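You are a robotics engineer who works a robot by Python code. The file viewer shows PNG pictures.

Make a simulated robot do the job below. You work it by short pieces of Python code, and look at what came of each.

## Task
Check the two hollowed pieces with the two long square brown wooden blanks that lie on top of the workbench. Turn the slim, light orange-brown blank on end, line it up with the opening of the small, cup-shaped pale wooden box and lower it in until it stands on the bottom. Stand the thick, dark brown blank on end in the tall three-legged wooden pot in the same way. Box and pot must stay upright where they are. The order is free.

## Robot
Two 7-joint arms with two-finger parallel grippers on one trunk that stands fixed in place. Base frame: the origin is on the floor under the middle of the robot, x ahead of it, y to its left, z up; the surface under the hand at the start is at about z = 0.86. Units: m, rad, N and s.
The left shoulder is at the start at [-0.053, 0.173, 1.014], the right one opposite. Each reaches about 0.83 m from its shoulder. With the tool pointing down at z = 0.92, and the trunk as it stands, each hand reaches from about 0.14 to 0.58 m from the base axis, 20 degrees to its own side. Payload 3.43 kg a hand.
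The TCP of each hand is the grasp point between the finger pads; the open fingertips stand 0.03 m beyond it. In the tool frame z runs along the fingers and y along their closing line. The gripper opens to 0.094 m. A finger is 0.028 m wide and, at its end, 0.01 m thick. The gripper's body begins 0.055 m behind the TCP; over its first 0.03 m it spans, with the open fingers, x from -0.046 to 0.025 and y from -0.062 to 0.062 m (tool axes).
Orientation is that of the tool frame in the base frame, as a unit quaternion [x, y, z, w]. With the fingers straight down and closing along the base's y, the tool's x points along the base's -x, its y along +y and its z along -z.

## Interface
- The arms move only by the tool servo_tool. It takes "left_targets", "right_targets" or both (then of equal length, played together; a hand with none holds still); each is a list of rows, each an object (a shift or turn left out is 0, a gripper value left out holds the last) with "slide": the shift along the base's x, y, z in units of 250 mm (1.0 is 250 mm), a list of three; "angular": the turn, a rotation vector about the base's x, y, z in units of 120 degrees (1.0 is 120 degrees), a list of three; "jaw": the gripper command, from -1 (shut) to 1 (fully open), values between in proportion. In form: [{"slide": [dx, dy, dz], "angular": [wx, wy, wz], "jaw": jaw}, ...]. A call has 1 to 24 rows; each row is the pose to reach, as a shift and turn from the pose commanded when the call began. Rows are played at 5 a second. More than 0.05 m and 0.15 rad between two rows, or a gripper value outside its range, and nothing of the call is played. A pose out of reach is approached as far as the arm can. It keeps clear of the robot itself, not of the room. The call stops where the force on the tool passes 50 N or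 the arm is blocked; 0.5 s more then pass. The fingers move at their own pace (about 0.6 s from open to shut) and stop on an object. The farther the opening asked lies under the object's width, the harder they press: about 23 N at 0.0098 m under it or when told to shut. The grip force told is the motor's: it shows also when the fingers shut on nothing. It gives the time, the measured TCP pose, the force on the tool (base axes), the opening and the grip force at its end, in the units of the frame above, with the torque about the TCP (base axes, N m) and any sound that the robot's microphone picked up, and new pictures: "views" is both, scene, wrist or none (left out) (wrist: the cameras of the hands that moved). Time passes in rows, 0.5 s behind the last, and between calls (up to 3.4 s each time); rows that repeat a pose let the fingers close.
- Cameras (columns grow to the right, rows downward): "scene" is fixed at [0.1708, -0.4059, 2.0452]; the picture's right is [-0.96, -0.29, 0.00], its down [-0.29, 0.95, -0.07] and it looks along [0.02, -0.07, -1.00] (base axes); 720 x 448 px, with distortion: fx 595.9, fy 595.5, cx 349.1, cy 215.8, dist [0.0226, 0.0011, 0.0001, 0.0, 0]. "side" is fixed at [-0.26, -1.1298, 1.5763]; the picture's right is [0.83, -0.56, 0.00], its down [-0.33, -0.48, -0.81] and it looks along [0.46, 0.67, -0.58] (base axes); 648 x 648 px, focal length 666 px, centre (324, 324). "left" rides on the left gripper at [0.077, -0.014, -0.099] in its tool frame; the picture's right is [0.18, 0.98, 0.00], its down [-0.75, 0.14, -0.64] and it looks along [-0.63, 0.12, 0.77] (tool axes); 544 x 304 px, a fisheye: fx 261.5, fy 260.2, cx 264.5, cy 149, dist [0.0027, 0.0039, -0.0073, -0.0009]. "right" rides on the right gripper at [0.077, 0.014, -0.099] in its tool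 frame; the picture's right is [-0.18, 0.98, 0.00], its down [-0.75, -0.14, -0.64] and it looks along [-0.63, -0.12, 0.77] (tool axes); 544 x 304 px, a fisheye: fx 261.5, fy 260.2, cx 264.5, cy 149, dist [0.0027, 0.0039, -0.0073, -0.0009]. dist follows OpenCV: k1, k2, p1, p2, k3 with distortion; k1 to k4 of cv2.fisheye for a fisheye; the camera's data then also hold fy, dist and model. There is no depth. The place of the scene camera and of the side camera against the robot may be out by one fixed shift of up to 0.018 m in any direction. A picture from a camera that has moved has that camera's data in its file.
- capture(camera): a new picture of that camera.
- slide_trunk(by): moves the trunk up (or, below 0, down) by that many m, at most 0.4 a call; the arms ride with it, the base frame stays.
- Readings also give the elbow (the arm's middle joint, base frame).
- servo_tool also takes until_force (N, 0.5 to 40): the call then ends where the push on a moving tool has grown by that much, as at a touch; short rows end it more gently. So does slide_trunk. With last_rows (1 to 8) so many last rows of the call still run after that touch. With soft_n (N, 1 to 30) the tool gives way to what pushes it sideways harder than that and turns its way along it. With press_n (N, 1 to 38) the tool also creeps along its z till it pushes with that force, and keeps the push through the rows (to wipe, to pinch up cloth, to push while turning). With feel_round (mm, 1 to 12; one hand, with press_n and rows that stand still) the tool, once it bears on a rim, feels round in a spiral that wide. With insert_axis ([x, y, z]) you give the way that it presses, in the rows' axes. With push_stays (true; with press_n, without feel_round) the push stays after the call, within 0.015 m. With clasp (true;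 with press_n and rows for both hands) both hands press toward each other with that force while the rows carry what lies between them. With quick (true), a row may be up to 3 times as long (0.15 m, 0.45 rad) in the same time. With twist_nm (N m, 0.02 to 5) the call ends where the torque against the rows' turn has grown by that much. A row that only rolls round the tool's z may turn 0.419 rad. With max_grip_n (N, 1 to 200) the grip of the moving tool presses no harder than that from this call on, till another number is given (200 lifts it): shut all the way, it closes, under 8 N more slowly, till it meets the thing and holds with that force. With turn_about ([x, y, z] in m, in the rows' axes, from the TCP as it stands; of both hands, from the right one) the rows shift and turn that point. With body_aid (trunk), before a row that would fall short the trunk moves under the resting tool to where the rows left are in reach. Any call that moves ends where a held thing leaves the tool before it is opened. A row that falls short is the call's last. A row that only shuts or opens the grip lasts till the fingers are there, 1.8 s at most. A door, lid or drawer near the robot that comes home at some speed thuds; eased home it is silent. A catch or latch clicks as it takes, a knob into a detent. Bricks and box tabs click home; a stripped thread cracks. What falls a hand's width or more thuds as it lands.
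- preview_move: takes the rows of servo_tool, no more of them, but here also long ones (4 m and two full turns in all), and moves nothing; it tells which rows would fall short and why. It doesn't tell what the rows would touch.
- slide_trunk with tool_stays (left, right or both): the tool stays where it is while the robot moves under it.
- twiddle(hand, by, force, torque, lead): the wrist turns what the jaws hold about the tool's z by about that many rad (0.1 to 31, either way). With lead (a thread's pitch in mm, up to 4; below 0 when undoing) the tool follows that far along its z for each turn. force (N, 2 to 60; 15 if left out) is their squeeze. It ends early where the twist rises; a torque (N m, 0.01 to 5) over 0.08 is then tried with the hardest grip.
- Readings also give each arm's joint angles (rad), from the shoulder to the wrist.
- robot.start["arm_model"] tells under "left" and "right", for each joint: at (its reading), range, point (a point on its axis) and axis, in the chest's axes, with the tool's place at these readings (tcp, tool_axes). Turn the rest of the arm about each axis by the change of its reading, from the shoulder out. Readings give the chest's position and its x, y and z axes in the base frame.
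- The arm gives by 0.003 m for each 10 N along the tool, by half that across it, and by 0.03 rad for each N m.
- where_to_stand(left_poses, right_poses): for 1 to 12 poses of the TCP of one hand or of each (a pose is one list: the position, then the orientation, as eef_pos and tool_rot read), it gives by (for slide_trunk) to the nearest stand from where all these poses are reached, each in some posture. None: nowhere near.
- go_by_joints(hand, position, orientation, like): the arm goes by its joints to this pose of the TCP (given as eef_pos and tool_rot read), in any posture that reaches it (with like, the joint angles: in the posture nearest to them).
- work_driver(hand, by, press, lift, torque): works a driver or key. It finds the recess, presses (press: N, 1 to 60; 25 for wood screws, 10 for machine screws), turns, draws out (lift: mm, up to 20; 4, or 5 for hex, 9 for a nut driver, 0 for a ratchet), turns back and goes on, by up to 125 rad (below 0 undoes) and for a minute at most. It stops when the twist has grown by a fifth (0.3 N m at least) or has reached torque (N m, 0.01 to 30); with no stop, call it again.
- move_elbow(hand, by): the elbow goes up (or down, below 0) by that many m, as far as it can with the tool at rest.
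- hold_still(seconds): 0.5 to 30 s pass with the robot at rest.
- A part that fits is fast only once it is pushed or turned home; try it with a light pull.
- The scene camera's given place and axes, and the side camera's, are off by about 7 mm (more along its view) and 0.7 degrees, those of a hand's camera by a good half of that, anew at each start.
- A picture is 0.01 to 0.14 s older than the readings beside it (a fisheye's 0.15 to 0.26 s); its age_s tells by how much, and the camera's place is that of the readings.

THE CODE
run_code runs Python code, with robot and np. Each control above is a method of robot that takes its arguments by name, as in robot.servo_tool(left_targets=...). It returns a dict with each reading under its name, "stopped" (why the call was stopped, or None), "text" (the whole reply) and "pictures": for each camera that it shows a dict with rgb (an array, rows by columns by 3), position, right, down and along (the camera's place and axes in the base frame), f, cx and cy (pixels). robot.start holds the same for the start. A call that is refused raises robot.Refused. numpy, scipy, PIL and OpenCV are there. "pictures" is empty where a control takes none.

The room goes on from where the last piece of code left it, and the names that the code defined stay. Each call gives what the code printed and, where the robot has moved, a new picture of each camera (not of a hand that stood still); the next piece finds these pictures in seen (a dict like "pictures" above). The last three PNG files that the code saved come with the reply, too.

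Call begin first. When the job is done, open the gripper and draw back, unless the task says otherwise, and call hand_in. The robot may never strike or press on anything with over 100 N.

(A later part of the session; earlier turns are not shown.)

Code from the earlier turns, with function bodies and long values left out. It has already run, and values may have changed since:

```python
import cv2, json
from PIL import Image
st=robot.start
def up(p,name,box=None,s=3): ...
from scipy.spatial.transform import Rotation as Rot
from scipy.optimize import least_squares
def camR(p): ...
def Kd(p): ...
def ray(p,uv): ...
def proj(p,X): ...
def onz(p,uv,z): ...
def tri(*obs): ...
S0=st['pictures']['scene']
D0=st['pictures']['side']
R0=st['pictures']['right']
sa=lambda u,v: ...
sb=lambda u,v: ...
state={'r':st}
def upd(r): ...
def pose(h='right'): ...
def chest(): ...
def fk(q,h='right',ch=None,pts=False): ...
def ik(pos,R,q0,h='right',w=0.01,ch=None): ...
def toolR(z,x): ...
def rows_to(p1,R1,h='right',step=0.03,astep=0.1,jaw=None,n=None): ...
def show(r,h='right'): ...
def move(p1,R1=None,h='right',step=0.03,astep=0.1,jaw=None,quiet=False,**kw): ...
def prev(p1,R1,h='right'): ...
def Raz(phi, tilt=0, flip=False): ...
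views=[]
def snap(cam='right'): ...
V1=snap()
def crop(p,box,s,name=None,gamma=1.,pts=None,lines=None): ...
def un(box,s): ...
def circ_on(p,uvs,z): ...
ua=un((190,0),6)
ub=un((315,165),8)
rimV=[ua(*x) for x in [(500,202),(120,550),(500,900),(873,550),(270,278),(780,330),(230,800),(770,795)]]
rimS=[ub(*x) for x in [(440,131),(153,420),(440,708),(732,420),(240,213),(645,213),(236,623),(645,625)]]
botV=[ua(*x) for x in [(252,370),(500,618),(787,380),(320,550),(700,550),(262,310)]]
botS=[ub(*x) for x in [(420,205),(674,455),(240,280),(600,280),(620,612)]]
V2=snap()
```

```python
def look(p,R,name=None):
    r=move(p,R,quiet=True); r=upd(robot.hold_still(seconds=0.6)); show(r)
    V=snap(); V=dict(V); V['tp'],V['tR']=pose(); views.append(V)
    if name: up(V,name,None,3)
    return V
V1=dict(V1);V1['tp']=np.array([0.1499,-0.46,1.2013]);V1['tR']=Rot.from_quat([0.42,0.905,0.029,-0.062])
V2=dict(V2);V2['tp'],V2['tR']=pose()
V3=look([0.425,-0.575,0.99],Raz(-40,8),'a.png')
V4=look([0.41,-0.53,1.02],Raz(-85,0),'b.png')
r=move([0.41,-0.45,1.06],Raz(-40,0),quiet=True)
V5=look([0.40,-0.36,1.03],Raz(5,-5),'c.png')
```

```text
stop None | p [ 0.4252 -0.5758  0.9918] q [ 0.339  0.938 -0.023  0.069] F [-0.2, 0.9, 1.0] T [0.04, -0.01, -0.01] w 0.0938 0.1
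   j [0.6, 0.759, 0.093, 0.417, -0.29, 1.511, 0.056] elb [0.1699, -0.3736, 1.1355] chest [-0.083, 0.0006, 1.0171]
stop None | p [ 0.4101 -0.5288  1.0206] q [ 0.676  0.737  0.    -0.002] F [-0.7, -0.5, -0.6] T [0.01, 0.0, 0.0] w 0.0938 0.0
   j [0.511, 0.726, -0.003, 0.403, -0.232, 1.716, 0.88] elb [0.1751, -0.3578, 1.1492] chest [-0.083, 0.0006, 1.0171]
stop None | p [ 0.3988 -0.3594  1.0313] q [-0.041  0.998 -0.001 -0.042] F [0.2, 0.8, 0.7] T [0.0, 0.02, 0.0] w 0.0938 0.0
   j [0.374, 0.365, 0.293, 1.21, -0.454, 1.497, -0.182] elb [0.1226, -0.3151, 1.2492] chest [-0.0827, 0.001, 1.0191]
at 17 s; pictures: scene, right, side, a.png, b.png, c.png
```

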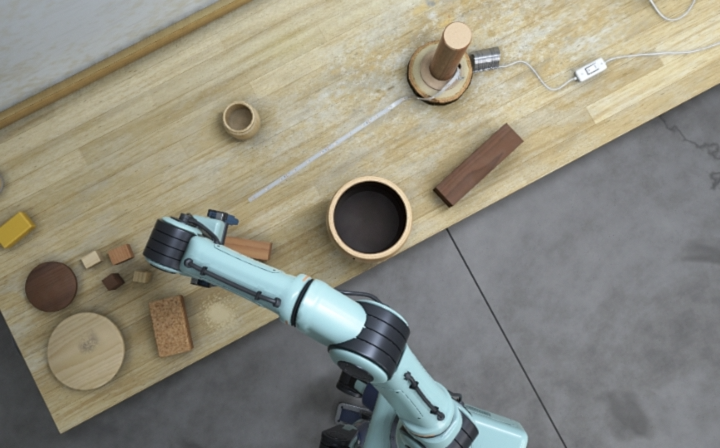

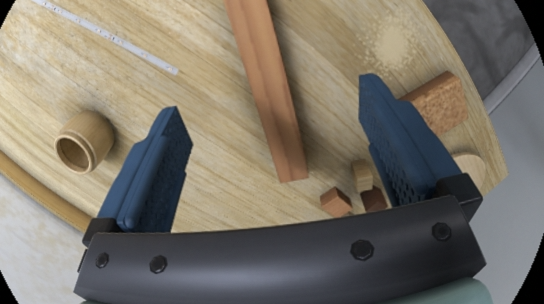

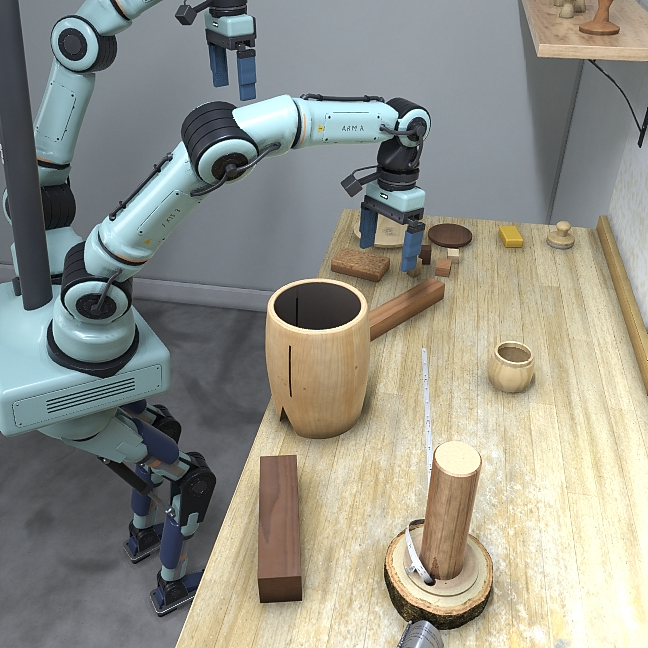

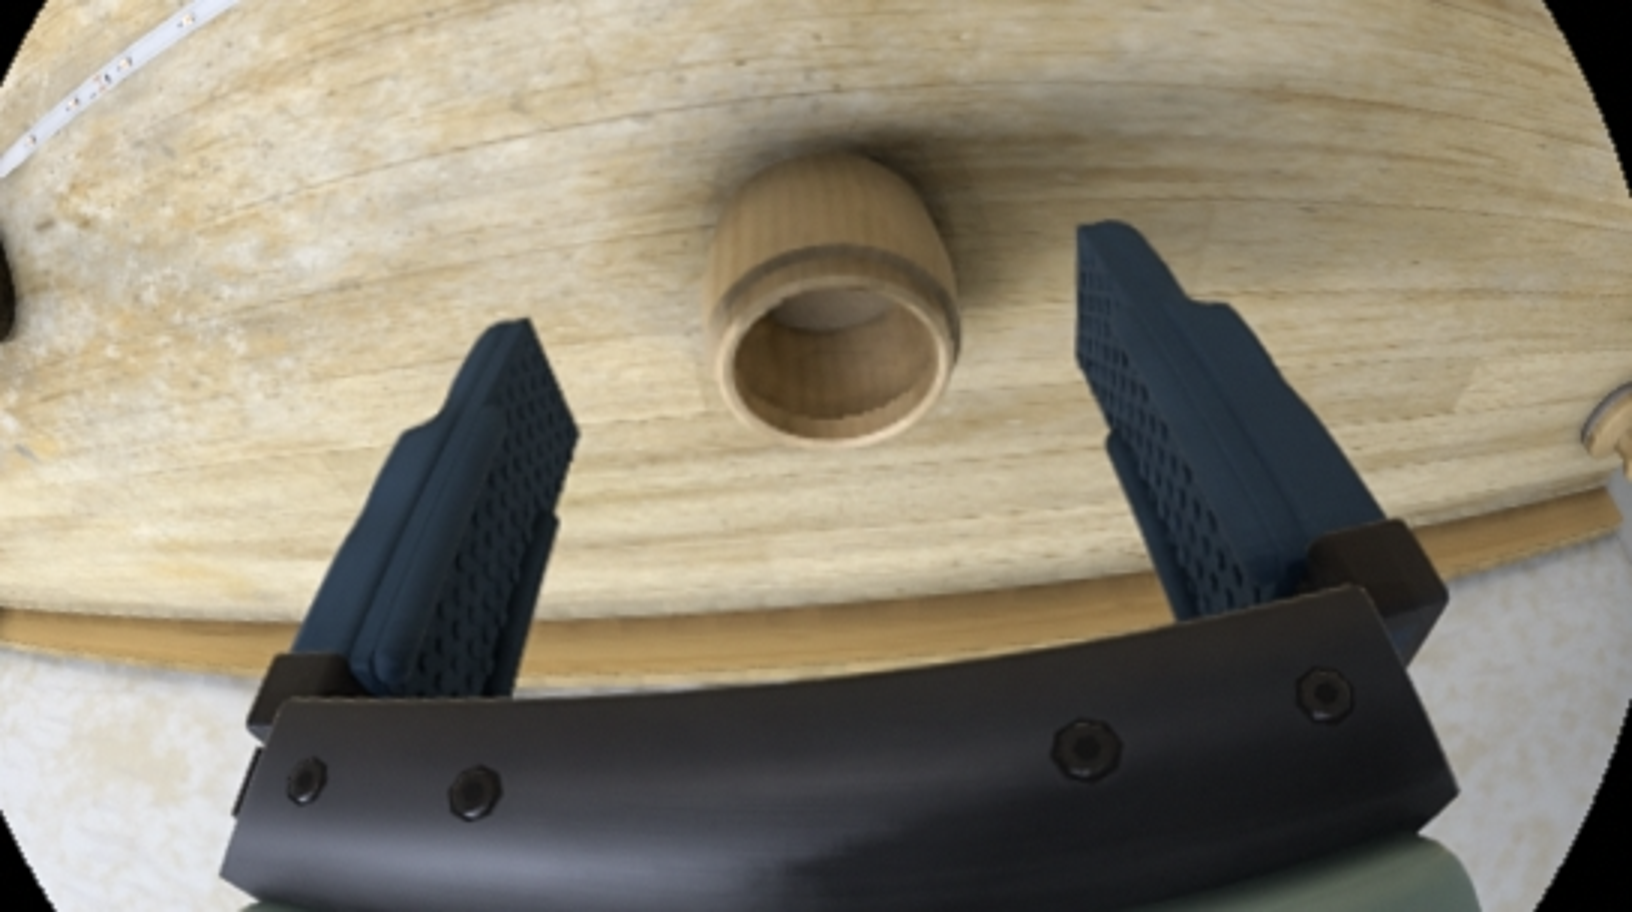

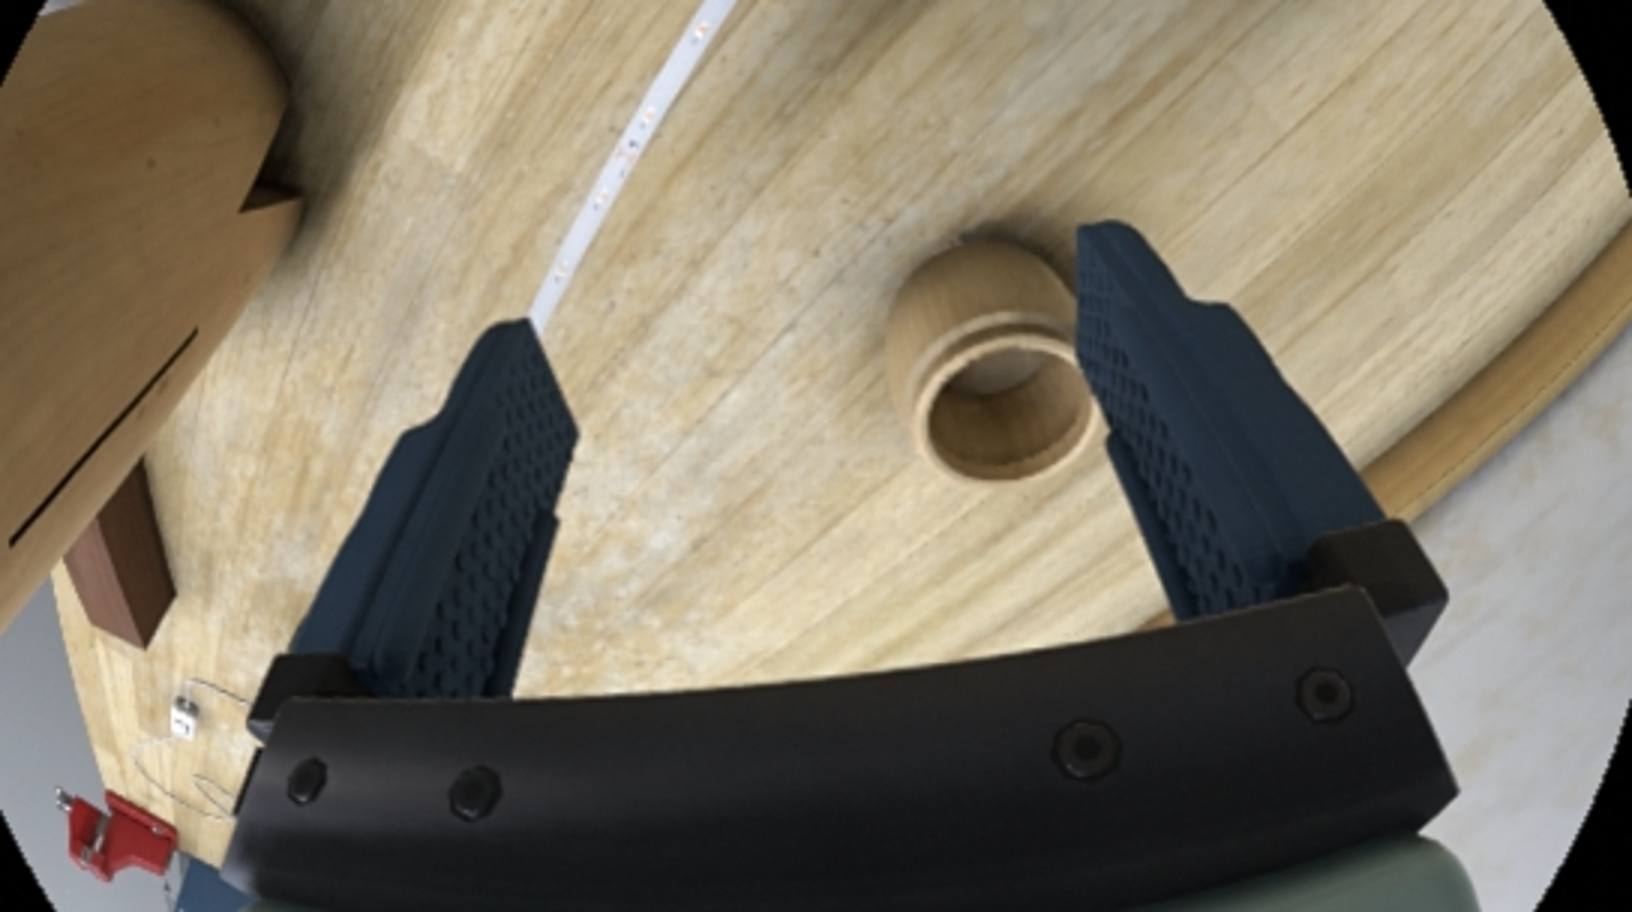

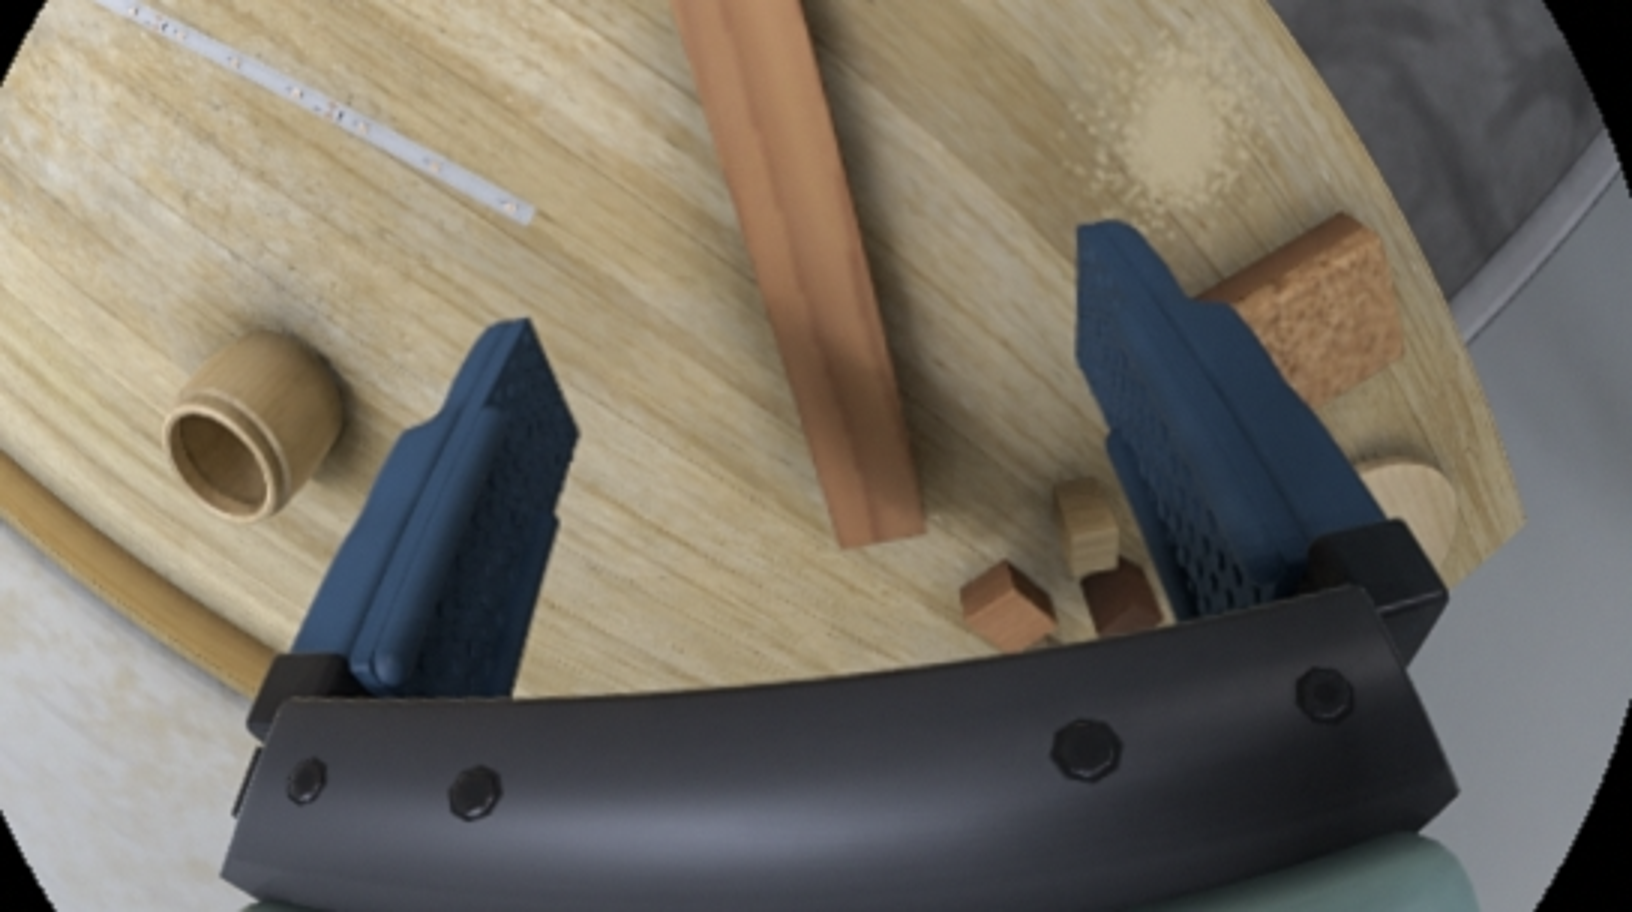

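```python
V6=look([0.33,-0.36,1.12],Raz(9,-18),'a.png')
V7=look([0.43,-0.34,1.06],Raz(-80,-10),'b.png')
r=move([0.43,-0.36,1.08],Raz(0,0),quiet=True)
V8=look([0.42,-0.40,1.06],Raz(95,-10),'c.png')
```

```text
stop None | p [ 0.3305 -0.3587  1.1157] q [-0.08   0.984 -0.013 -0.158] F [-0.3, -0.4, 0.6] T [-0.01, -0.01, -0.02] w 0.0938 0.1
   j [0.311, 0.274, 0.284, 1.121, -0.506, 1.901, -0.286] elb [0.1003, -0.3003, 1.2706] chest [-0.0826, 0.001, 1.0191]
stop None | p [ 0.4317 -0.3418  1.0639] q [ 0.643  0.761  0.058 -0.066] F [0.1, 0.7, 0.0] T [0.0, 0.02, 0.01] w 0.0938 0.0
   j [0.255, 0.457, 0.129, 0.927, -0.213, 1.628, 1.203] elb [0.1475, -0.3043, 1.2337] chest [-0.0829, 0.001, 1.0186]
stop None | p [ 0.4193 -0.4024  1.0611] q [ 0.734 -0.673  0.064  0.059] F [-0.3, 1.1, -0.1] T [0.01, 0.01, 0.01] w 0.0938 0.1
   j [0.48, 0.387, 0.482, 1.107, -0.688, 1.503, -1.733] elb [0.1198, -0.3217, 1.2444] chest [-0.0829, 0.001, 1.0186]
at 31 s; pictures: scene, right, side, a.png, b.png, c.png
```

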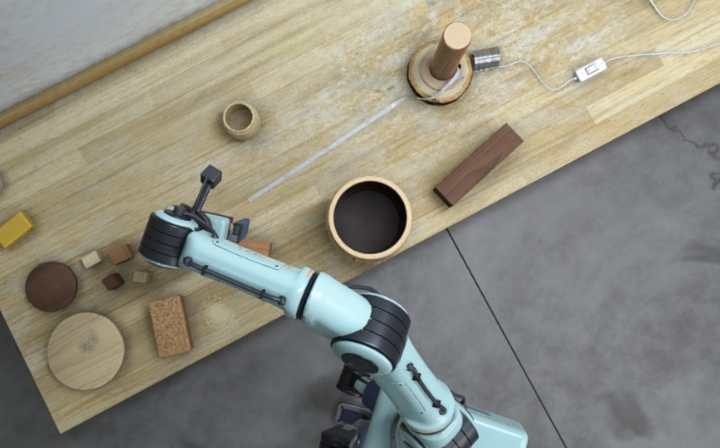

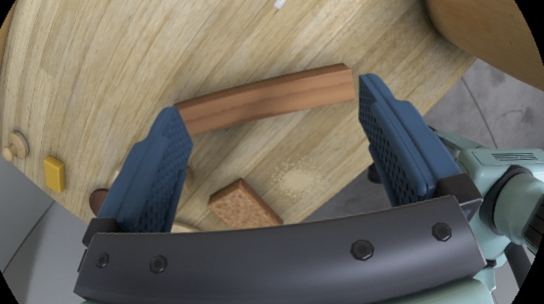

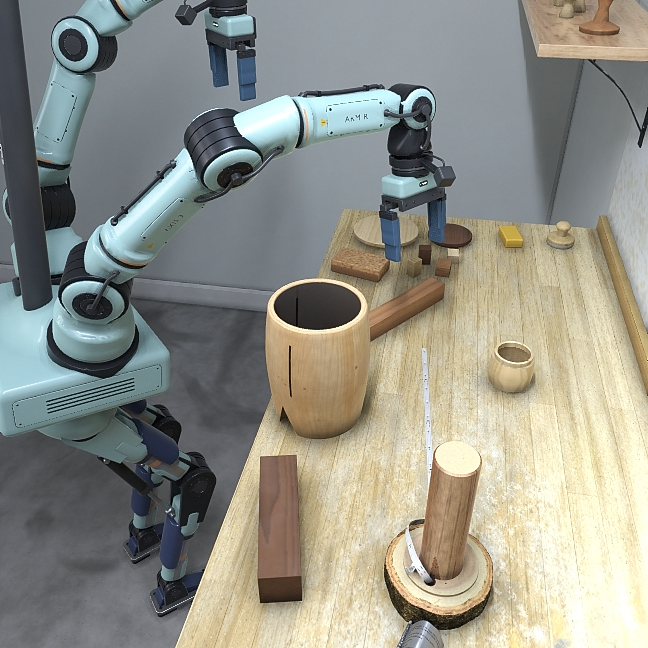

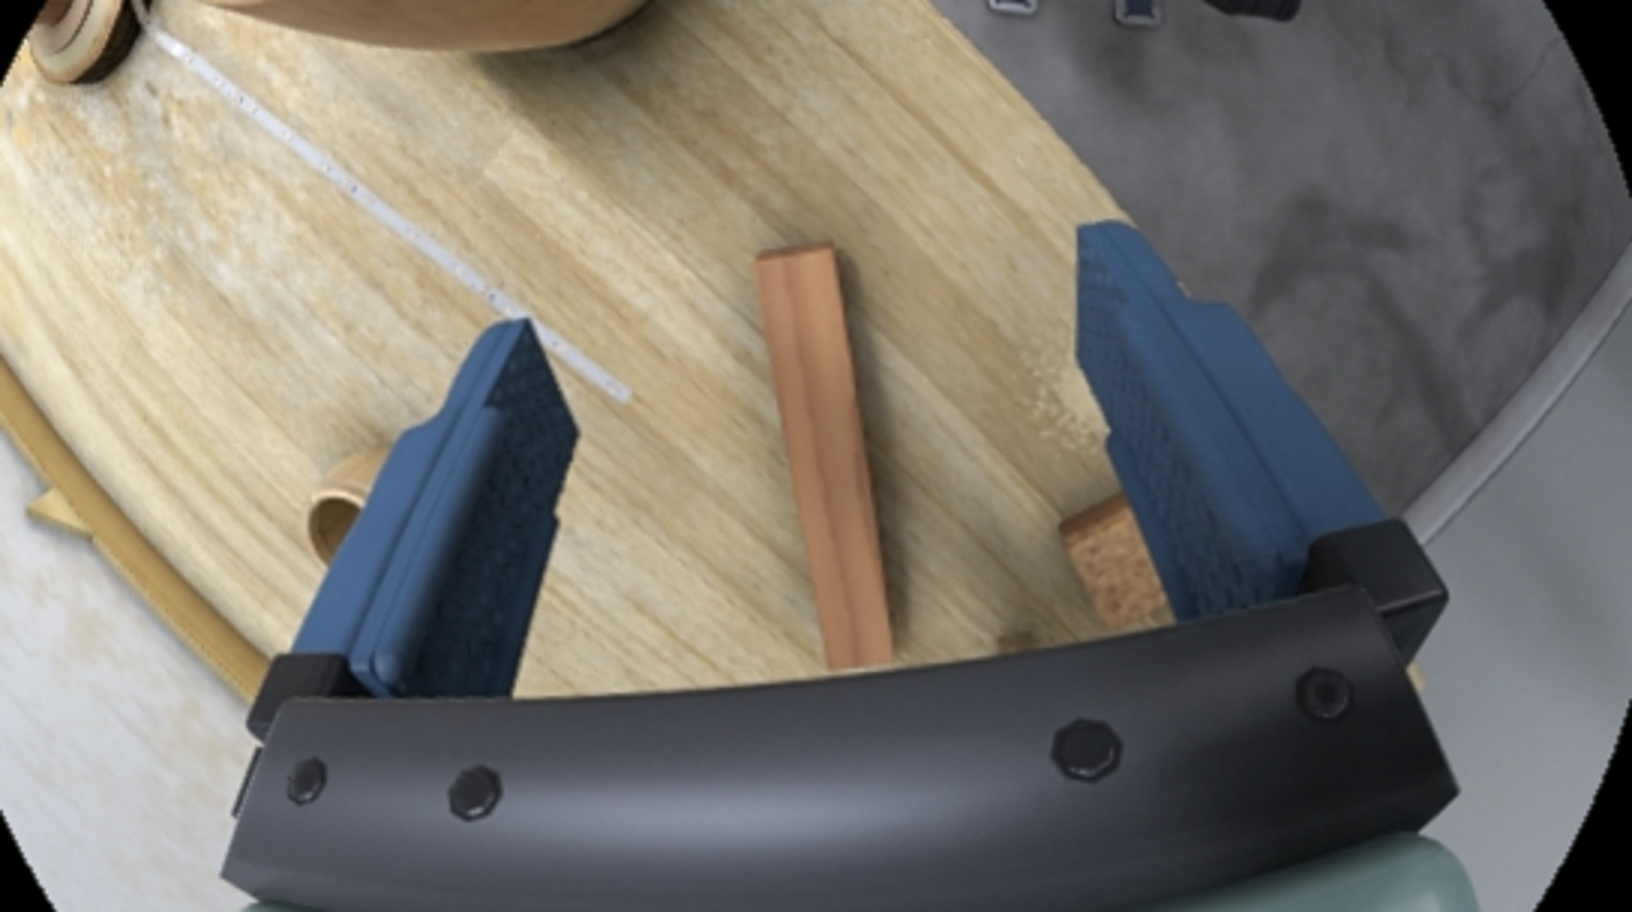

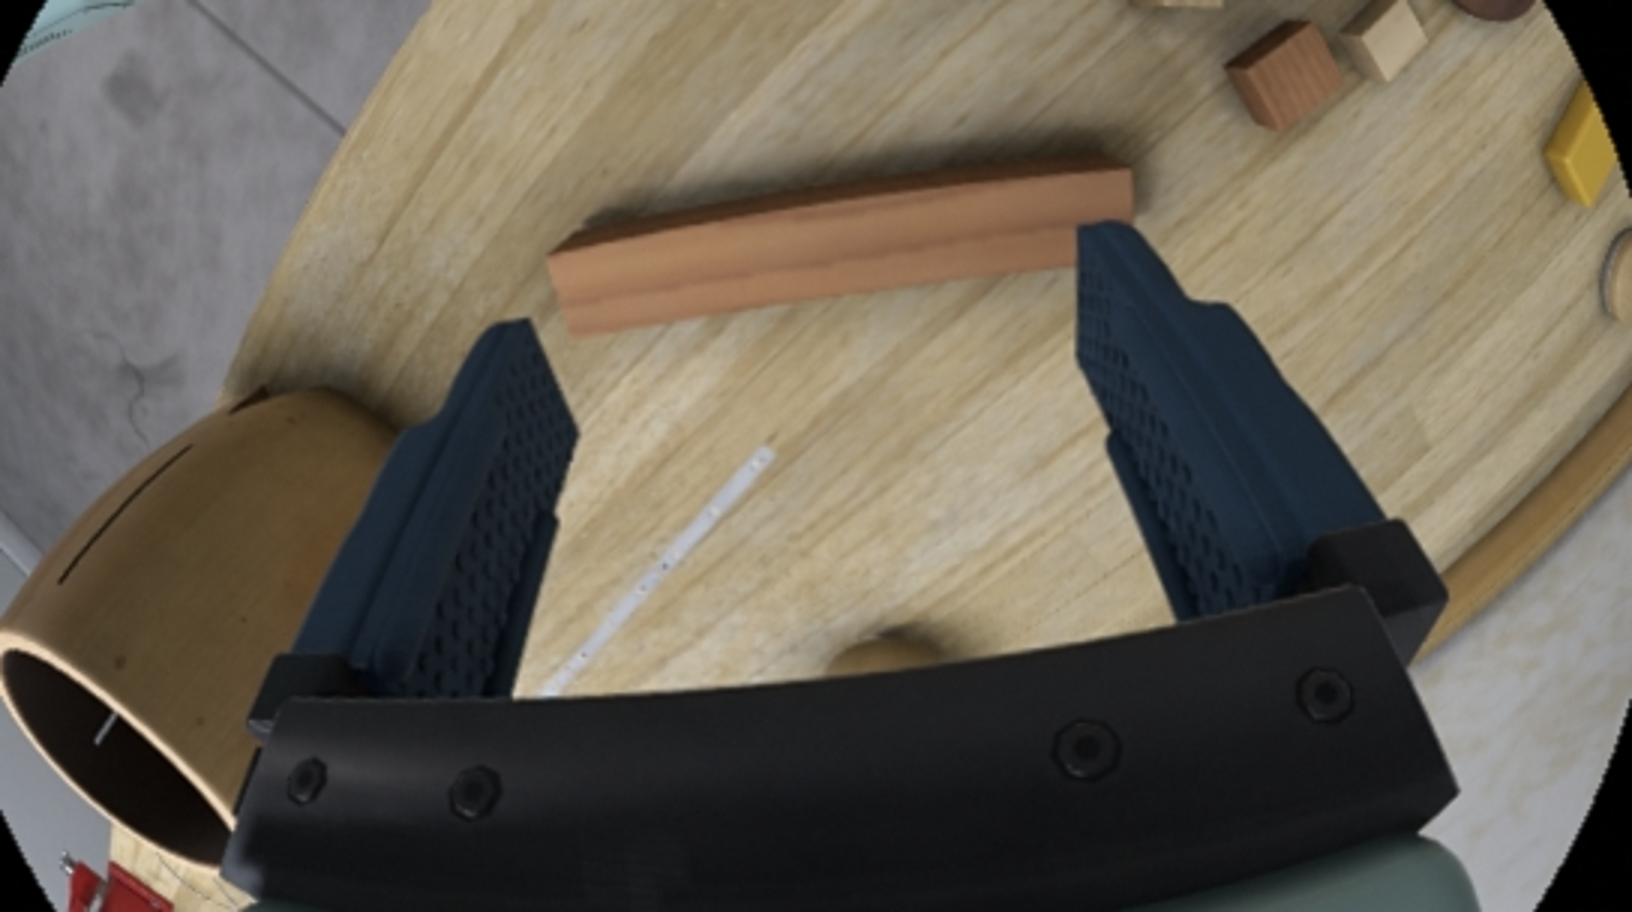

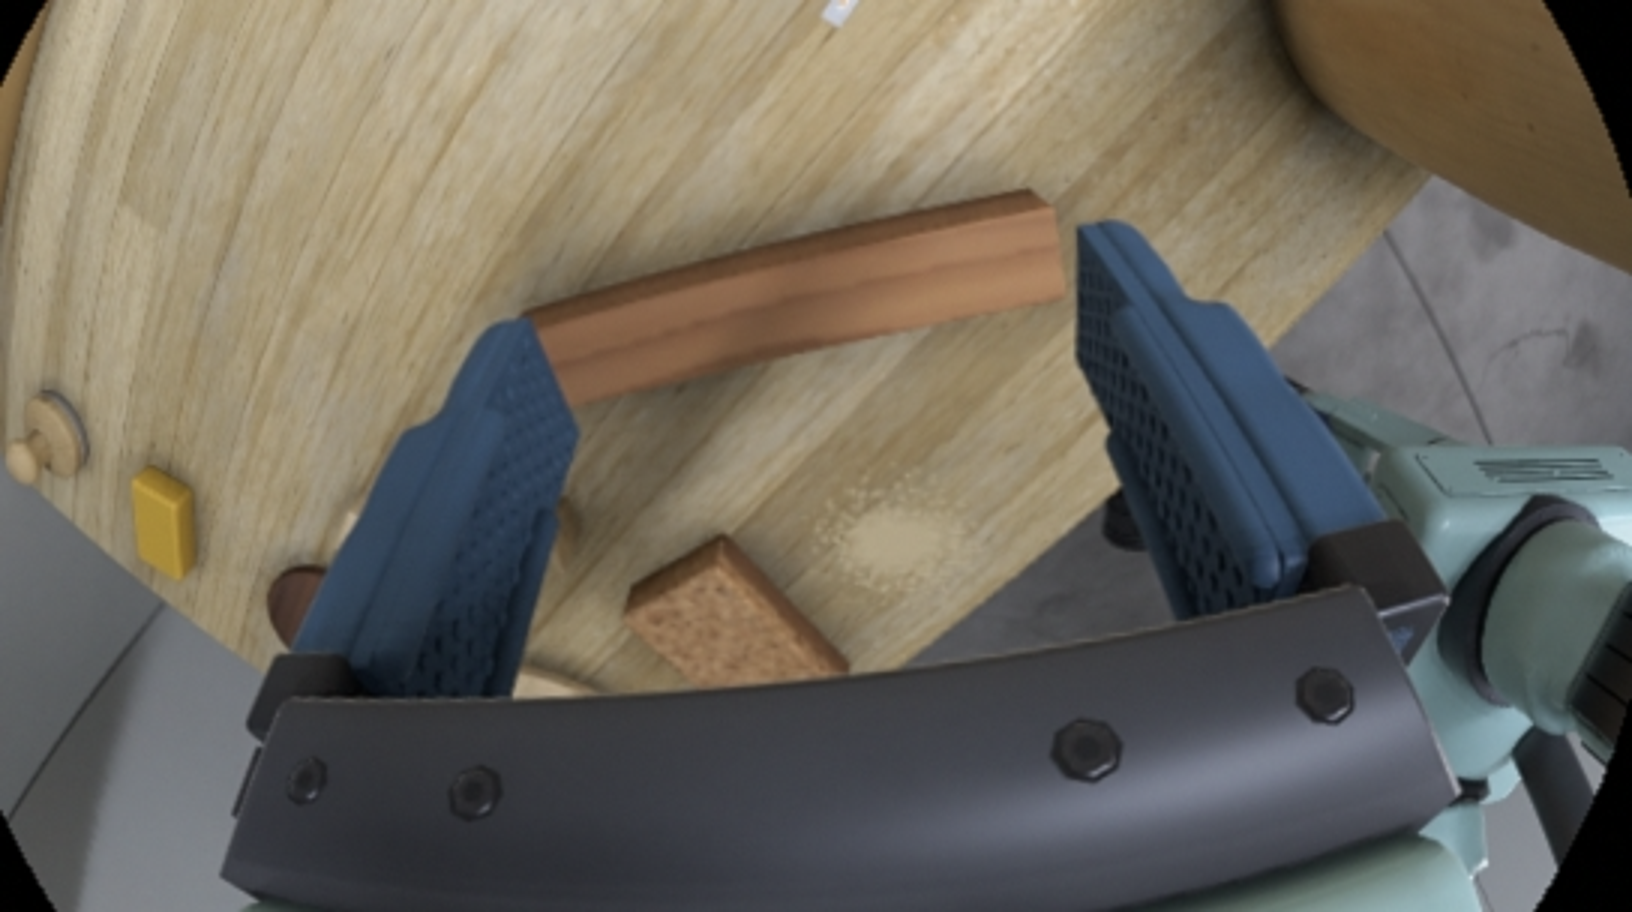

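```python
R0=dict(R0);R0['tp']=np.array(st['right_eef_pos']);R0['tR']=Rot.from_quat(st['right_tool_rot'])
CAM={'S':S0,'D':D0,'R0':R0,'V1':V1,'V2':V2,'V3':V3,'V4':V4,'V5':V5,'V6':V6,'V7':V7,'V8':V8}
for k,v in CAM.items():
    if 'tp' in v: print(k,v['tR'].inv().apply(v['position']-v['tp']),v['tR'].inv().apply(v['along']))
u3=un((0,0),3)
OBS={'A':{'V6':u3(754,260),'V7':u3(572,337),'V8':u3(1055,208),'V1':u3(1173,206),'S':sa(420,548)},
'B':{'V6':u3(833,248),'V7':u3(548,256),'V8':u3(1065,296),'V1':u3(1196,152),'S':sa(413,600)},
'C':{'V5':u3(841,549),'V1':u3(1397,347),'S':sa(99,503),'D':sb(644,193)},
'Dd':{'V5':u3(926,532),'V7':u3(1131,169),'V1':u3(1421,309),'S':sa(92,553),'D':sb(606,173)},
'tape':{'V5':u3(532,216),'V6':u3(629,398),'V7':u3(768,452),'V8':u3(830,20),'S':sa(357,420),'D':sb(582,384)},
'E':{'V1':u3(501,188),'S':sa(966,434),'D':sb(91,709)},
'F':{'V1':u3(550,258),'S':sa(917,384),'D':sb(200,705)},
'G':{'V1':u3(301,353),'S':sa(1180,242),'D':sb(84,1075)},
'H':{'V1':u3(345,407),'S':sa(1130,190),'D':sb(213,1069),'V4':u3(145,650)},
'cup':{'V2':u3(852,353),'V3':u3(836,361),'V4':u3(1009,407),'V5':u3(219,463),'V1':u3(1109,579),'S':sa(325,172),'D':sb(852,397)}}
def adj(p,d):
    q=dict(p); Rm=camR(p); q['position']=np.array(p['position'])+Rm.T@d[:3]
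    Rn=Rot.from_rotvec(d[3:]).as_matrix().T@Rm; q['right'],q['down'],q['along']=Rn; return q
HV=[k for k in CAM if k not in 'SD']
def cams_from(x):
    out={'S':adj(S0,x[0:6]),'D':adj(D0,x[6:12])}
    for i,k in enumerate(HV): out[k]=adj(CAM[k],x[12:18]+x[19+6*i:25+6*i])
    return out
NP=19+6*len(HV)
sig=np.r_[[.01]*3,[.01]*3,[.01]*3,[.01]*3,[.003]*3,[.006]*3,.01,np.tile([.0007]*3+[.003]*3,len(HV))]
names=list(OBS); X0=np.array([tri(*[(CAM[k],uv) for k,uv in OBS[n].items()])[0] for n in names])
MATCH=[]
def rays(p,uv):
    K,d,m=Kd(p); a=np.array(uv,float).reshape(-1,1,2)
    n=cv2.fisheye.undistortPoints(a,K,d.reshape(4,1)) if m=='fisheye' else cv2.undistortPoints(a,K,d)
    return np.c_[n.reshape(-1,2),np.ones(len(a))]
def res(x):
    C=cams_from(x); X=x[NP:].reshape(-1,3); r=[x[:NP]/sig]
    for n,P in zip(names,X):
        for k,uv in OBS[n].items(): r.append((proj(C[k],P)[0]-uv)/0.6)
    z=.86+x[18]
    for a,b,ra,rb,sg in MATCH:
        va=ra@camR(C[a]);vb=rb@camR(C[b])
        Pa=C[a]['position']+va*((z-C[a]['position'][2])/va[:,2:]);Pb=C[b]['position']+vb*((z-C[b]['position'][2])/vb[:,2:])
        r.append(((Pa-Pb)[:,:2]/sg).ravel())
    return np.concatenate(r)
s=least_squares(res,np.r_[np.zeros(NP),X0.ravel()],loss='soft_l1',x_scale=0.003)
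XS=s.x; print(XS[:19]); print(np.std(s.fun[NP:]))
for n,P in zip(names,XS[NP:].reshape(-1,3)): print(n,P)
```

```text
R0 [ 0.0773  0.014  -0.1005] [-0.6318 -0.1194  0.7659]
V1 [ 0.0755  0.0138 -0.0984] [-0.6307 -0.1194  0.7668]
V2 [ 0.0765  0.0133 -0.0992] [-0.6329 -0.1202  0.7649]
V3 [ 0.078   0.0149 -0.0982] [-0.6313 -0.1159  0.7668]
V4 [ 0.0769  0.0137 -0.0974] [-0.6319 -0.1163  0.7664]
V5 [ 0.0755  0.0126 -0.098 ] [-0.6296 -0.1177  0.7681]
V6 [ 0.0771  0.0137 -0.0989] [-0.631  -0.1176  0.7667]
V7 [ 0.0767  0.014  -0.099 ] [-0.6315 -0.1156  0.7667]
V8 [ 0.0769  0.0148 -0.0986] [-0.6311 -0.1181  0.7667]
[-0.0003 -0.0076 -0.0144  0.0015 -0.0069 -0.002  -0.0015  0.0066 -0.006
  0.0056  0.0039  0.0042 -0.0009  0.0002  0.0116  0.0008 -0.0077  0.0027
  0.    ]
0.519679888808727
A [ 0.3374 -0.3933  0.8966]
B [ 0.3322 -0.3601  0.8954]
C [ 0.547  -0.3615  0.896 ]
Dd [ 0.5433 -0.3282  0.8947]
tape [ 0.4089 -0.4625  0.8631]
E [ 0.0198 -0.5661  0.9117]
F [ 0.0607 -0.5903  0.9109]
G [-0.0756 -0.7262  0.9124]
H [-0.0347 -0.7504  0.9114]
cup [ 0.4658 -0.6075  0.9198]
at 31 s; pictures: none, as the robot has not moved
```

```python
gx=np.arange(-0.2,0.75,0.001);gy=np.arange(-0.95,-0.1,0.001)
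GX,GY=np.meshgrid(gx,gy)
hm=np.full((304,544),255,np.uint8)
cv2.fillPoly(hm,[(np.array([(535,305),(590,435),(525,690),(900,665),(1165,612),(1065,360),(1065,215),(1135,208),(1240,295),(1460,590),(1632,912),(0,912),(240,700),(390,425),(480,315)])/3).astype(np.int32)],0)
yy,xx=np.mgrid[:304,:544]; hm[np.hypot(xx-264.5,yy-149)>265]=0
def rect(p,z):
    P=np.c_[GX.ravel(),GY.ravel(),np.full(GX.size,z)]
    c=(P-p['position'])@camR(p).T
    K,d,m=Kd(p)
    if m=='fisheye': uv=proj(p,P)
    else:
        n=c[:,:2]/c[:,2:];r2=(n**2).sum(1,keepdims=True);n=n*(1+d[0]*r2+d[1]*r2**2);uv=n*[K[0,0],K[1,1]]+K[:2,2]
    uv=uv.reshape(GX.shape+(2,)).astype(np.float32)
    im=cv2.remap(p['rgb'],uv[...,0],uv[...,1],cv2.INTER_CUBIC)
    mk=hm if m=='fisheye' else np.full(p['rgb'].shape[:2],255,np.uint8)
    ok=cv2.remap(mk,uv[...,0],uv[...,1],cv2.INTER_NEAREST)>0
    dist=np.linalg.norm(c,axis=1).reshape(GX.shape); resol=dist/p['f']*dist/(p['position'][2]-z)
    ok&=resol<0.0032
    g=im.astype(np.float32); g=np.log(g[...,2]*.6+g[...,1]*.4+10)
    g=cv2.GaussianBlur(g,(0,0),1.0)-cv2.GaussianBlur(g,(0,0),5)
    return im,g,ok
def match_all(C,z,keys,pairs=None,W=22,Sr=5):
    RR={k:rect(C[k],z) for k in keys}; out=[]
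    for k in keys:
        im,g,ok=RR[k]; hsv=cv2.cvtColor(cv2.GaussianBlur(im,(0,0),1.5),cv2.COLOR_RGB2HSV)
        bad=(hsv[...,0]<18)&(hsv[...,1]>60)|(hsv[...,2]<90)
        ok=ok&~cv2.dilate(bad.astype(np.uint8),np.ones((7,7)))>0
        RR[k]=(im,g,cv2.erode(ok.astype(np.uint8),np.ones((2*W+1,2*W+1)))>0)
    for i,a in enumerate(keys):
        for b in keys[i+1:]:
            if pairs and not pairs(a,b): continue
            both=RR[a][2]&RR[b][2]; pa=[];pb=[]
            for y in range(40,len(gy)-40,22):
                for x in range(40,len(gx)-40,22):
                    if not both[y,x]: continue
                    T=RR[a][1][y-W:y+W+1,x-W:x+W+1];I=RR[b][1][y-W-Sr:y+W+Sr+1,x-W-Sr:x+W+Sr+1]
                    m=cv2.matchTemplate(I,T,cv2.TM_CCOEFF_NORMED);j,i2=np.unravel_index(m.argmax(),m.shape)
                    if m.max()<.7 or min(j,i2)==0 or max(j,i2)==2*Sr: continue
                    n=m[j-1:j+2,i2-1:i2+2];gr=np.array([n[1,2]-n[1,0],n[2,1]-n[0,1]])/2
                    H=np.array([[n[1,2]+n[1,0]-2*n[1,1],(n[2,2]+n[0,0]-n[0,2]-n[2,0])/4],[0,n[2,1]+n[0,1]-2*n[1,1]]]);H[1,0]=H[0,1]
                    if np.linalg.eigvalsh(-H)[0]<0.02: continue
                    dd=-np.linalg.solve(H,gr)
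                    if np.abs(dd).max()>1: continue
                    pa.append([gx[x],gy[y],z]);pb.append([gx[x]+(i2-Sr+dd[0])*.001,gy[y]+(j-Sr+dd[1])*.001,z])
            if len(pa)>2: out.append((a,b,rays(C[a],proj(C[a],pa)),rays(C[b],proj(C[b],pb)),0.0006))
    return out
for it in range(2):
    C=cams_from(XS); MATCH=match_all(C,.86+XS[18],list(CAM))
    s=least_squares(res,XS,loss='soft_l1',x_scale=0.003); XS=s.x
    print(sum(len(m[2]) for m in MATCH),XS[:19],np.median(np.abs(s.fun[NP:])))
print([(m[0],m[1],len(m[2])) for m in MATCH])
print(XS[19:NP].reshape(-1,6))
for n,P in zip(names,XS[NP:].reshape(-1,3)): print(n,P)
C=cams_from(XS)
v=adj(V6,XS[12:18])
for t,uv in zip([(0.014,-0.047,0.03),(-0.014,-0.047,0.03),(0.014,0.047,0.03),(-0.014,0.047,0.03)],[(527,319),(579,434),(1078,228),(1077,355)]):
    P=v['tp']+v['tR'].apply(t); print(proj(v,P),proj(V6,P),u3(*uv))
```

```text
2263 [ 0.0006 -0.0136 -0.0135 -0.0037 -0.0076 -0.003   0.0024  0.0015 -0.0107
  0.0019  0.0001  0.0036 -0.0009 -0.002   0.012  -0.0051 -0.0064  0.0023
  0.0027] 0.14633011987350936
2432 [ 0.0005 -0.014  -0.0137 -0.004  -0.0076 -0.003   0.0024  0.0014 -0.0108
  0.0019  0.0001  0.0036 -0.0009 -0.002   0.0119 -0.005  -0.0064  0.0024
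  0.0028] 0.11458994682939094
[('S', 'D', 244), ('S', 'R0', 71), ('S', 'V1', 69), ('S', 'V2', 113), ('S', 'V3', 112), ('S', 'V4', 113), ('S', 'V5', 92), ('S', 'V6', 135), ('S', 'V7', 74), ('S', 'V8', 86), ('D', 'R0', 20), ('D', 'V1', 19), ('D', 'V2', 49), ('D', 'V3', 54), ('D', 'V4', 95), ('D', 'V5', 53), ('D', 'V6', 64), ('D', 'V7', 32), ('D', 'V8', 3), ('R0', 'V1', 27), ('R0', 'V4', 7), ('R0', 'V5', 25), ('R0', 'V6', 50), ('R0', 'V7', 24), ('R0', 'V8', 27), ('V1', 'V2', 34), ('V1', 'V3', 24), ('V1', 'V4', 23), ('V1', 'V5', 24), ('V1', 'V6', 49), ('V1', 'V7', 10), ('V1', 'V8', 14), ('V2', 'V3', 77), ('V2', 'V4', 28), ('V2', 'V5', 36), ('V2', 'V6', 43), ('V2', 'V7', 8), ('V2', 'V8', 26), ('V3', 'V4', 24), ('V3', 'V5', 22), ('V3', 'V6', 30), ('V3', 'V8', 23), ('V4', 'V5', 36), ('V4', 'V6', 36), ('V4', 'V7', 18), ('V5', 'V6', 44), ('V5', 'V7', 29), ('V5', 'V8', 37), ('V6', 'V7', 29), ('V6', 'V8', 30), ('V7', 'V8', 20)]
[[-0.0004 -0.0001  0.0001  0.0009  0.0017 -0.0012]
 [ 0.0004 -0.0006  0.0003 -0.0005  0.0013  0.0019]
 [ 0.0008  0.0001  0.0001 -0.0002  0.      0.0002]
 [-0.0006  0.0006 -0.0003 -0.0007 -0.0005 -0.0006]
 [-0.      0.0006 -0.0004 -0.0004 -0.0009 -0.0013]
 [ 0.0007 -0.0001 -0.002  -0.0001  0.0007 -0.0008]
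 [-0.0002  0.      0.0002  0.0017 -0.0012  0.0002]
 [-0.0002 -0.0003  0.0003  0.0002 -0.0037  0.0012]
 [-0.0002 -0.0003  0.0006 -0.0019  0.0003  0.0012]]
A [ 0.3374 -0.393   0.8963]
B [ 0.3321 -0.36    0.8952]
C [ 0.5466 -0.361   0.8969]
Dd [ 0.5423 -0.3279  0.8961]
tape [ 0.4085 -0.462   0.8636]
E [ 0.0206 -0.5657  0.9115]
F [ 0.0614 -0.5899  0.911 ]
G [-0.075  -0.7262  0.9117]
H [-0.0339 -0.7506  0.9111]
cup [ 0.4658 -0.6073  0.9197]
[[178.2639 102.3773]] [[181.9359 103.5707]] (175.33333333333334, 106.0)
[[195.4183 141.9486]] [[197.3109 140.4201]] (192.66666666666666, 144.33333333333334)
[[355.718   72.3919]] [[345.4183  76.3053]] (359.0, 75.66666666666667)
[[355.7382 117.5621]] [[346.1516 117.9854]] (358.6666666666667, 118.0)
at 31 s; pictures: none, as the robot has not moved
```

```python
ZT=.86+XS[18]
def circ(c,r,n=73):
    t=np.linspace(0,2*np.pi,n); return np.c_[c[0]+r*np.cos(t),c[1]+r*np.sin(t),np.full(n,c[2])]
def fitc(obs,x0):
    def f(x):
        o=[]
        for k,uvs in obs.items():
            P=np.array([onz(C[k],uv,x[2]) for uv in uvs]); o+=list(np.hypot(*(P[:,:2]-x[:2]).T)-x[3])
        return np.array(o)
    s=least_squares(f,x0); return s.x,np.std(s.fun)
print('pot rim',fitc({'V1':rimV,'S':rimS},[.16,-.48,1.05,.06]))
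print('pot bot',fitc({'V1':botV,'S':botS},[.16,-.48,.9,.06]))
cupobs={'V2':[u3(*a) for a in [(772,356),(931,352),(851,301),(853,411)]],'V3':[u3(*a) for a in [(734,365),(938,360),(835,286),(837,439)]],'V4':[u3(*a) for a in [(927,420),(1012,348),(1005,478),(1092,405)]]}
x,e=fitc(cupobs,[.465,-.607,.92,.026]);print('cup',x,e)
ims=[]
for k in ['V2','V3','V4','V5','S','D']:
    c=proj(C[k],x[:3])[0]; h=48 if k[0]=='V' else 24; b=(int(c[0])-h,int(c[1])-h,int(c[0])+h,int(c[1])+h)
    ims.append(crop(C[k],b,240//h,lines=[proj(C[k],circ(x,x[3]))]))
Image.fromarray(np.vstack([np.hstack(ims[:3]),np.hstack(ims[3:])])).save('a.png')
```

```text
pot rim (array([ 0.1666, -0.4869,  1.0628,  0.0606]), np.float64(0.00031025122609842833))
pot bot (array([ 0.1691, -0.4826,  0.938 ,  0.0614]), np.float64(0.0012564188387700211))
cup [ 0.466  -0.608   0.922   0.0261] 0.00031631950616231336
at 31 s; pictures: a.png
```

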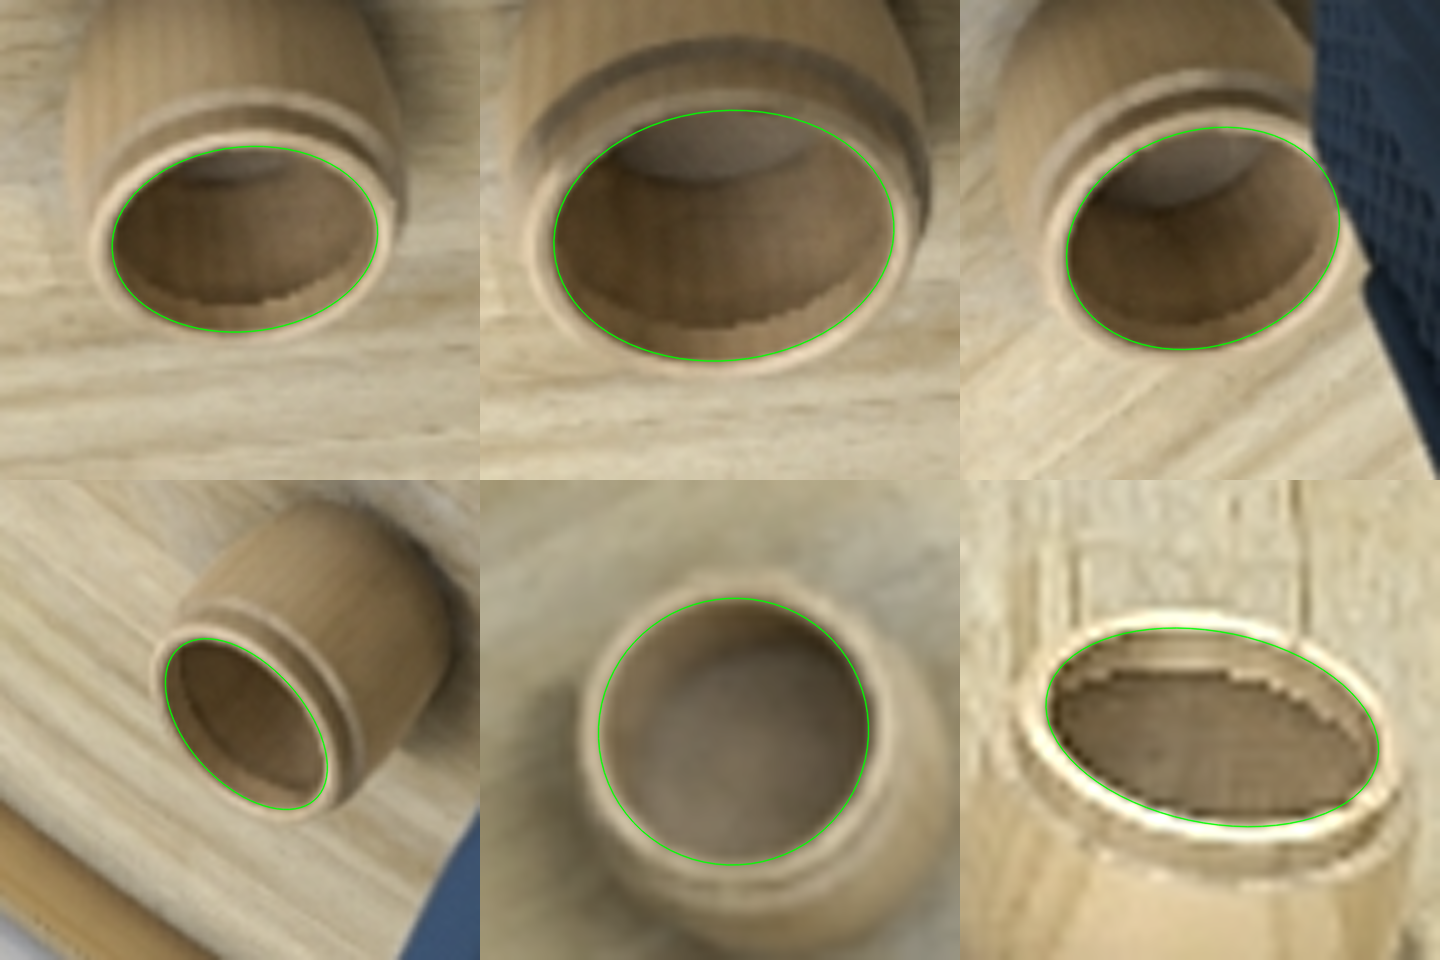

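```python
CUP=x[:3].copy(); POT=np.array([0.1666,-0.4869,1.0628])
def fitz(obs,c,x0):
    def f(x):
        o=[]
        for k,uvs in obs.items():
            P=np.array([onz(C[k],uv,x[0]) for uv in uvs]); o+=list(np.hypot(*(P[:,:2]-c[:2]).T)-x[1])
        return np.array(o)
    s=least_squares(f,x0); return s.x,s.fun
print(fitz({'V1':[botV[i] for i in (0,1,3,5)],'S':botS},POT,[.92,.06]))
print(fitz({'V3':[u3(*a) for a in [(775,316),(822,330),(885,312)]],'V4':[u3(*a) for a in [(962,380),(995,393),(1035,373)]],'V2':[u3(*a) for a in [(815,320),(840,323),(875,315)]]},CUP,[.87,.024]))
ims=[crop(C['V1'],(190,0,360,165),4,gamma=.5,lines=[proj(C['V1'],circ([POT[0],POT[1],z],.0605)) for z in (.91,.92,.93)])]
Image.fromarray(ims[0]).save('a.png')
q=np.array(state['r']['right_joint angles'])
G=np.array([0.4396,-0.3605,0.0])+0.035*np.array([np.cos(np.radians(8.7)),np.sin(np.radians(8.7)),0]);G[2]=.897
qq=np.array([0.374,0.365,0.293,1.21,-0.454,1.497,-0.182])
for nm,p,R in [('grasp',G,Raz(8.7,0)),('lift',G+[0,0,.2],Raz(8.7,0)),('t30',[.48,-.42,1.1],Raz(-10,30)),('t60',[.48,-.5,1.1],Raz(-35,60)),('t90',[.466,-.608,1.1],Raz(-60,90)),('ins',[.466,-.608,1.01],Raz(-60,90))]:
    qq,e1,e2=ik(np.array(p),R,qq); P=fk(qq,pts=True)[2]; print(nm,qq,round(e1,4),round(e2,3),'elb',P[3],'wr',P[5])
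```

```text
(array([0.9345, 0.0587]), array([-0.0011, -0.    ,  0.0004, -0.0007,  0.0003, -0.0002,  0.0016,
       -0.0005,  0.0004]))
(array([0.8855, 0.0182]), array([ 0.001 , -0.001 ,  0.0022, -0.0038,  0.    ,  0.0021,  0.0003,
       -0.0008,  0.0001]))
grasp [ 0.3759  0.6715  0.2763  1.1069 -0.522   1.2189 -0.2069] 0.0 0.0 elb [ 0.1856 -0.3216  1.1757] wr [ 0.4742 -0.3552  1.102 ]
lift [ 0.139   0.7711  0.2463  0.2452 -0.5643  1.9317 -0.4093] 0.002 0.009 elb [ 0.2177 -0.2679  1.1654] wr [ 0.4707 -0.354   1.301 ]
t30 [ 0.3944  0.2636  0.1784  1.1737 -0.3005  0.9716 -0.105 ] 0.0 0.0 elb [ 0.0931 -0.3131  1.2676] wr [ 0.3791 -0.4022  1.2776]
t60 [ 0.3343  0.148  -0.0161  1.5821 -1.3824  0.3129  1.2277] 0.0001 0.001 elb [ 0.0622 -0.3059  1.2867] wr [ 0.3347 -0.3983  1.2028]
t90 [ 0.4555  0.3833  0.0069  1.5256 -2.4525  0.8954  2.3736] 0.0 0.0 elb [ 0.1164 -0.3336  1.2392] wr [ 0.3636 -0.4305  1.1   ]
ins [ 0.4978  0.5417 -0.0001  1.5644 -2.5778  1.029   2.5595] 0.0 0.0 elb [ 0.1462 -0.3491  1.1996] wr [ 0.3635 -0.4305  1.0099]
at 31 s; pictures: a.png
```

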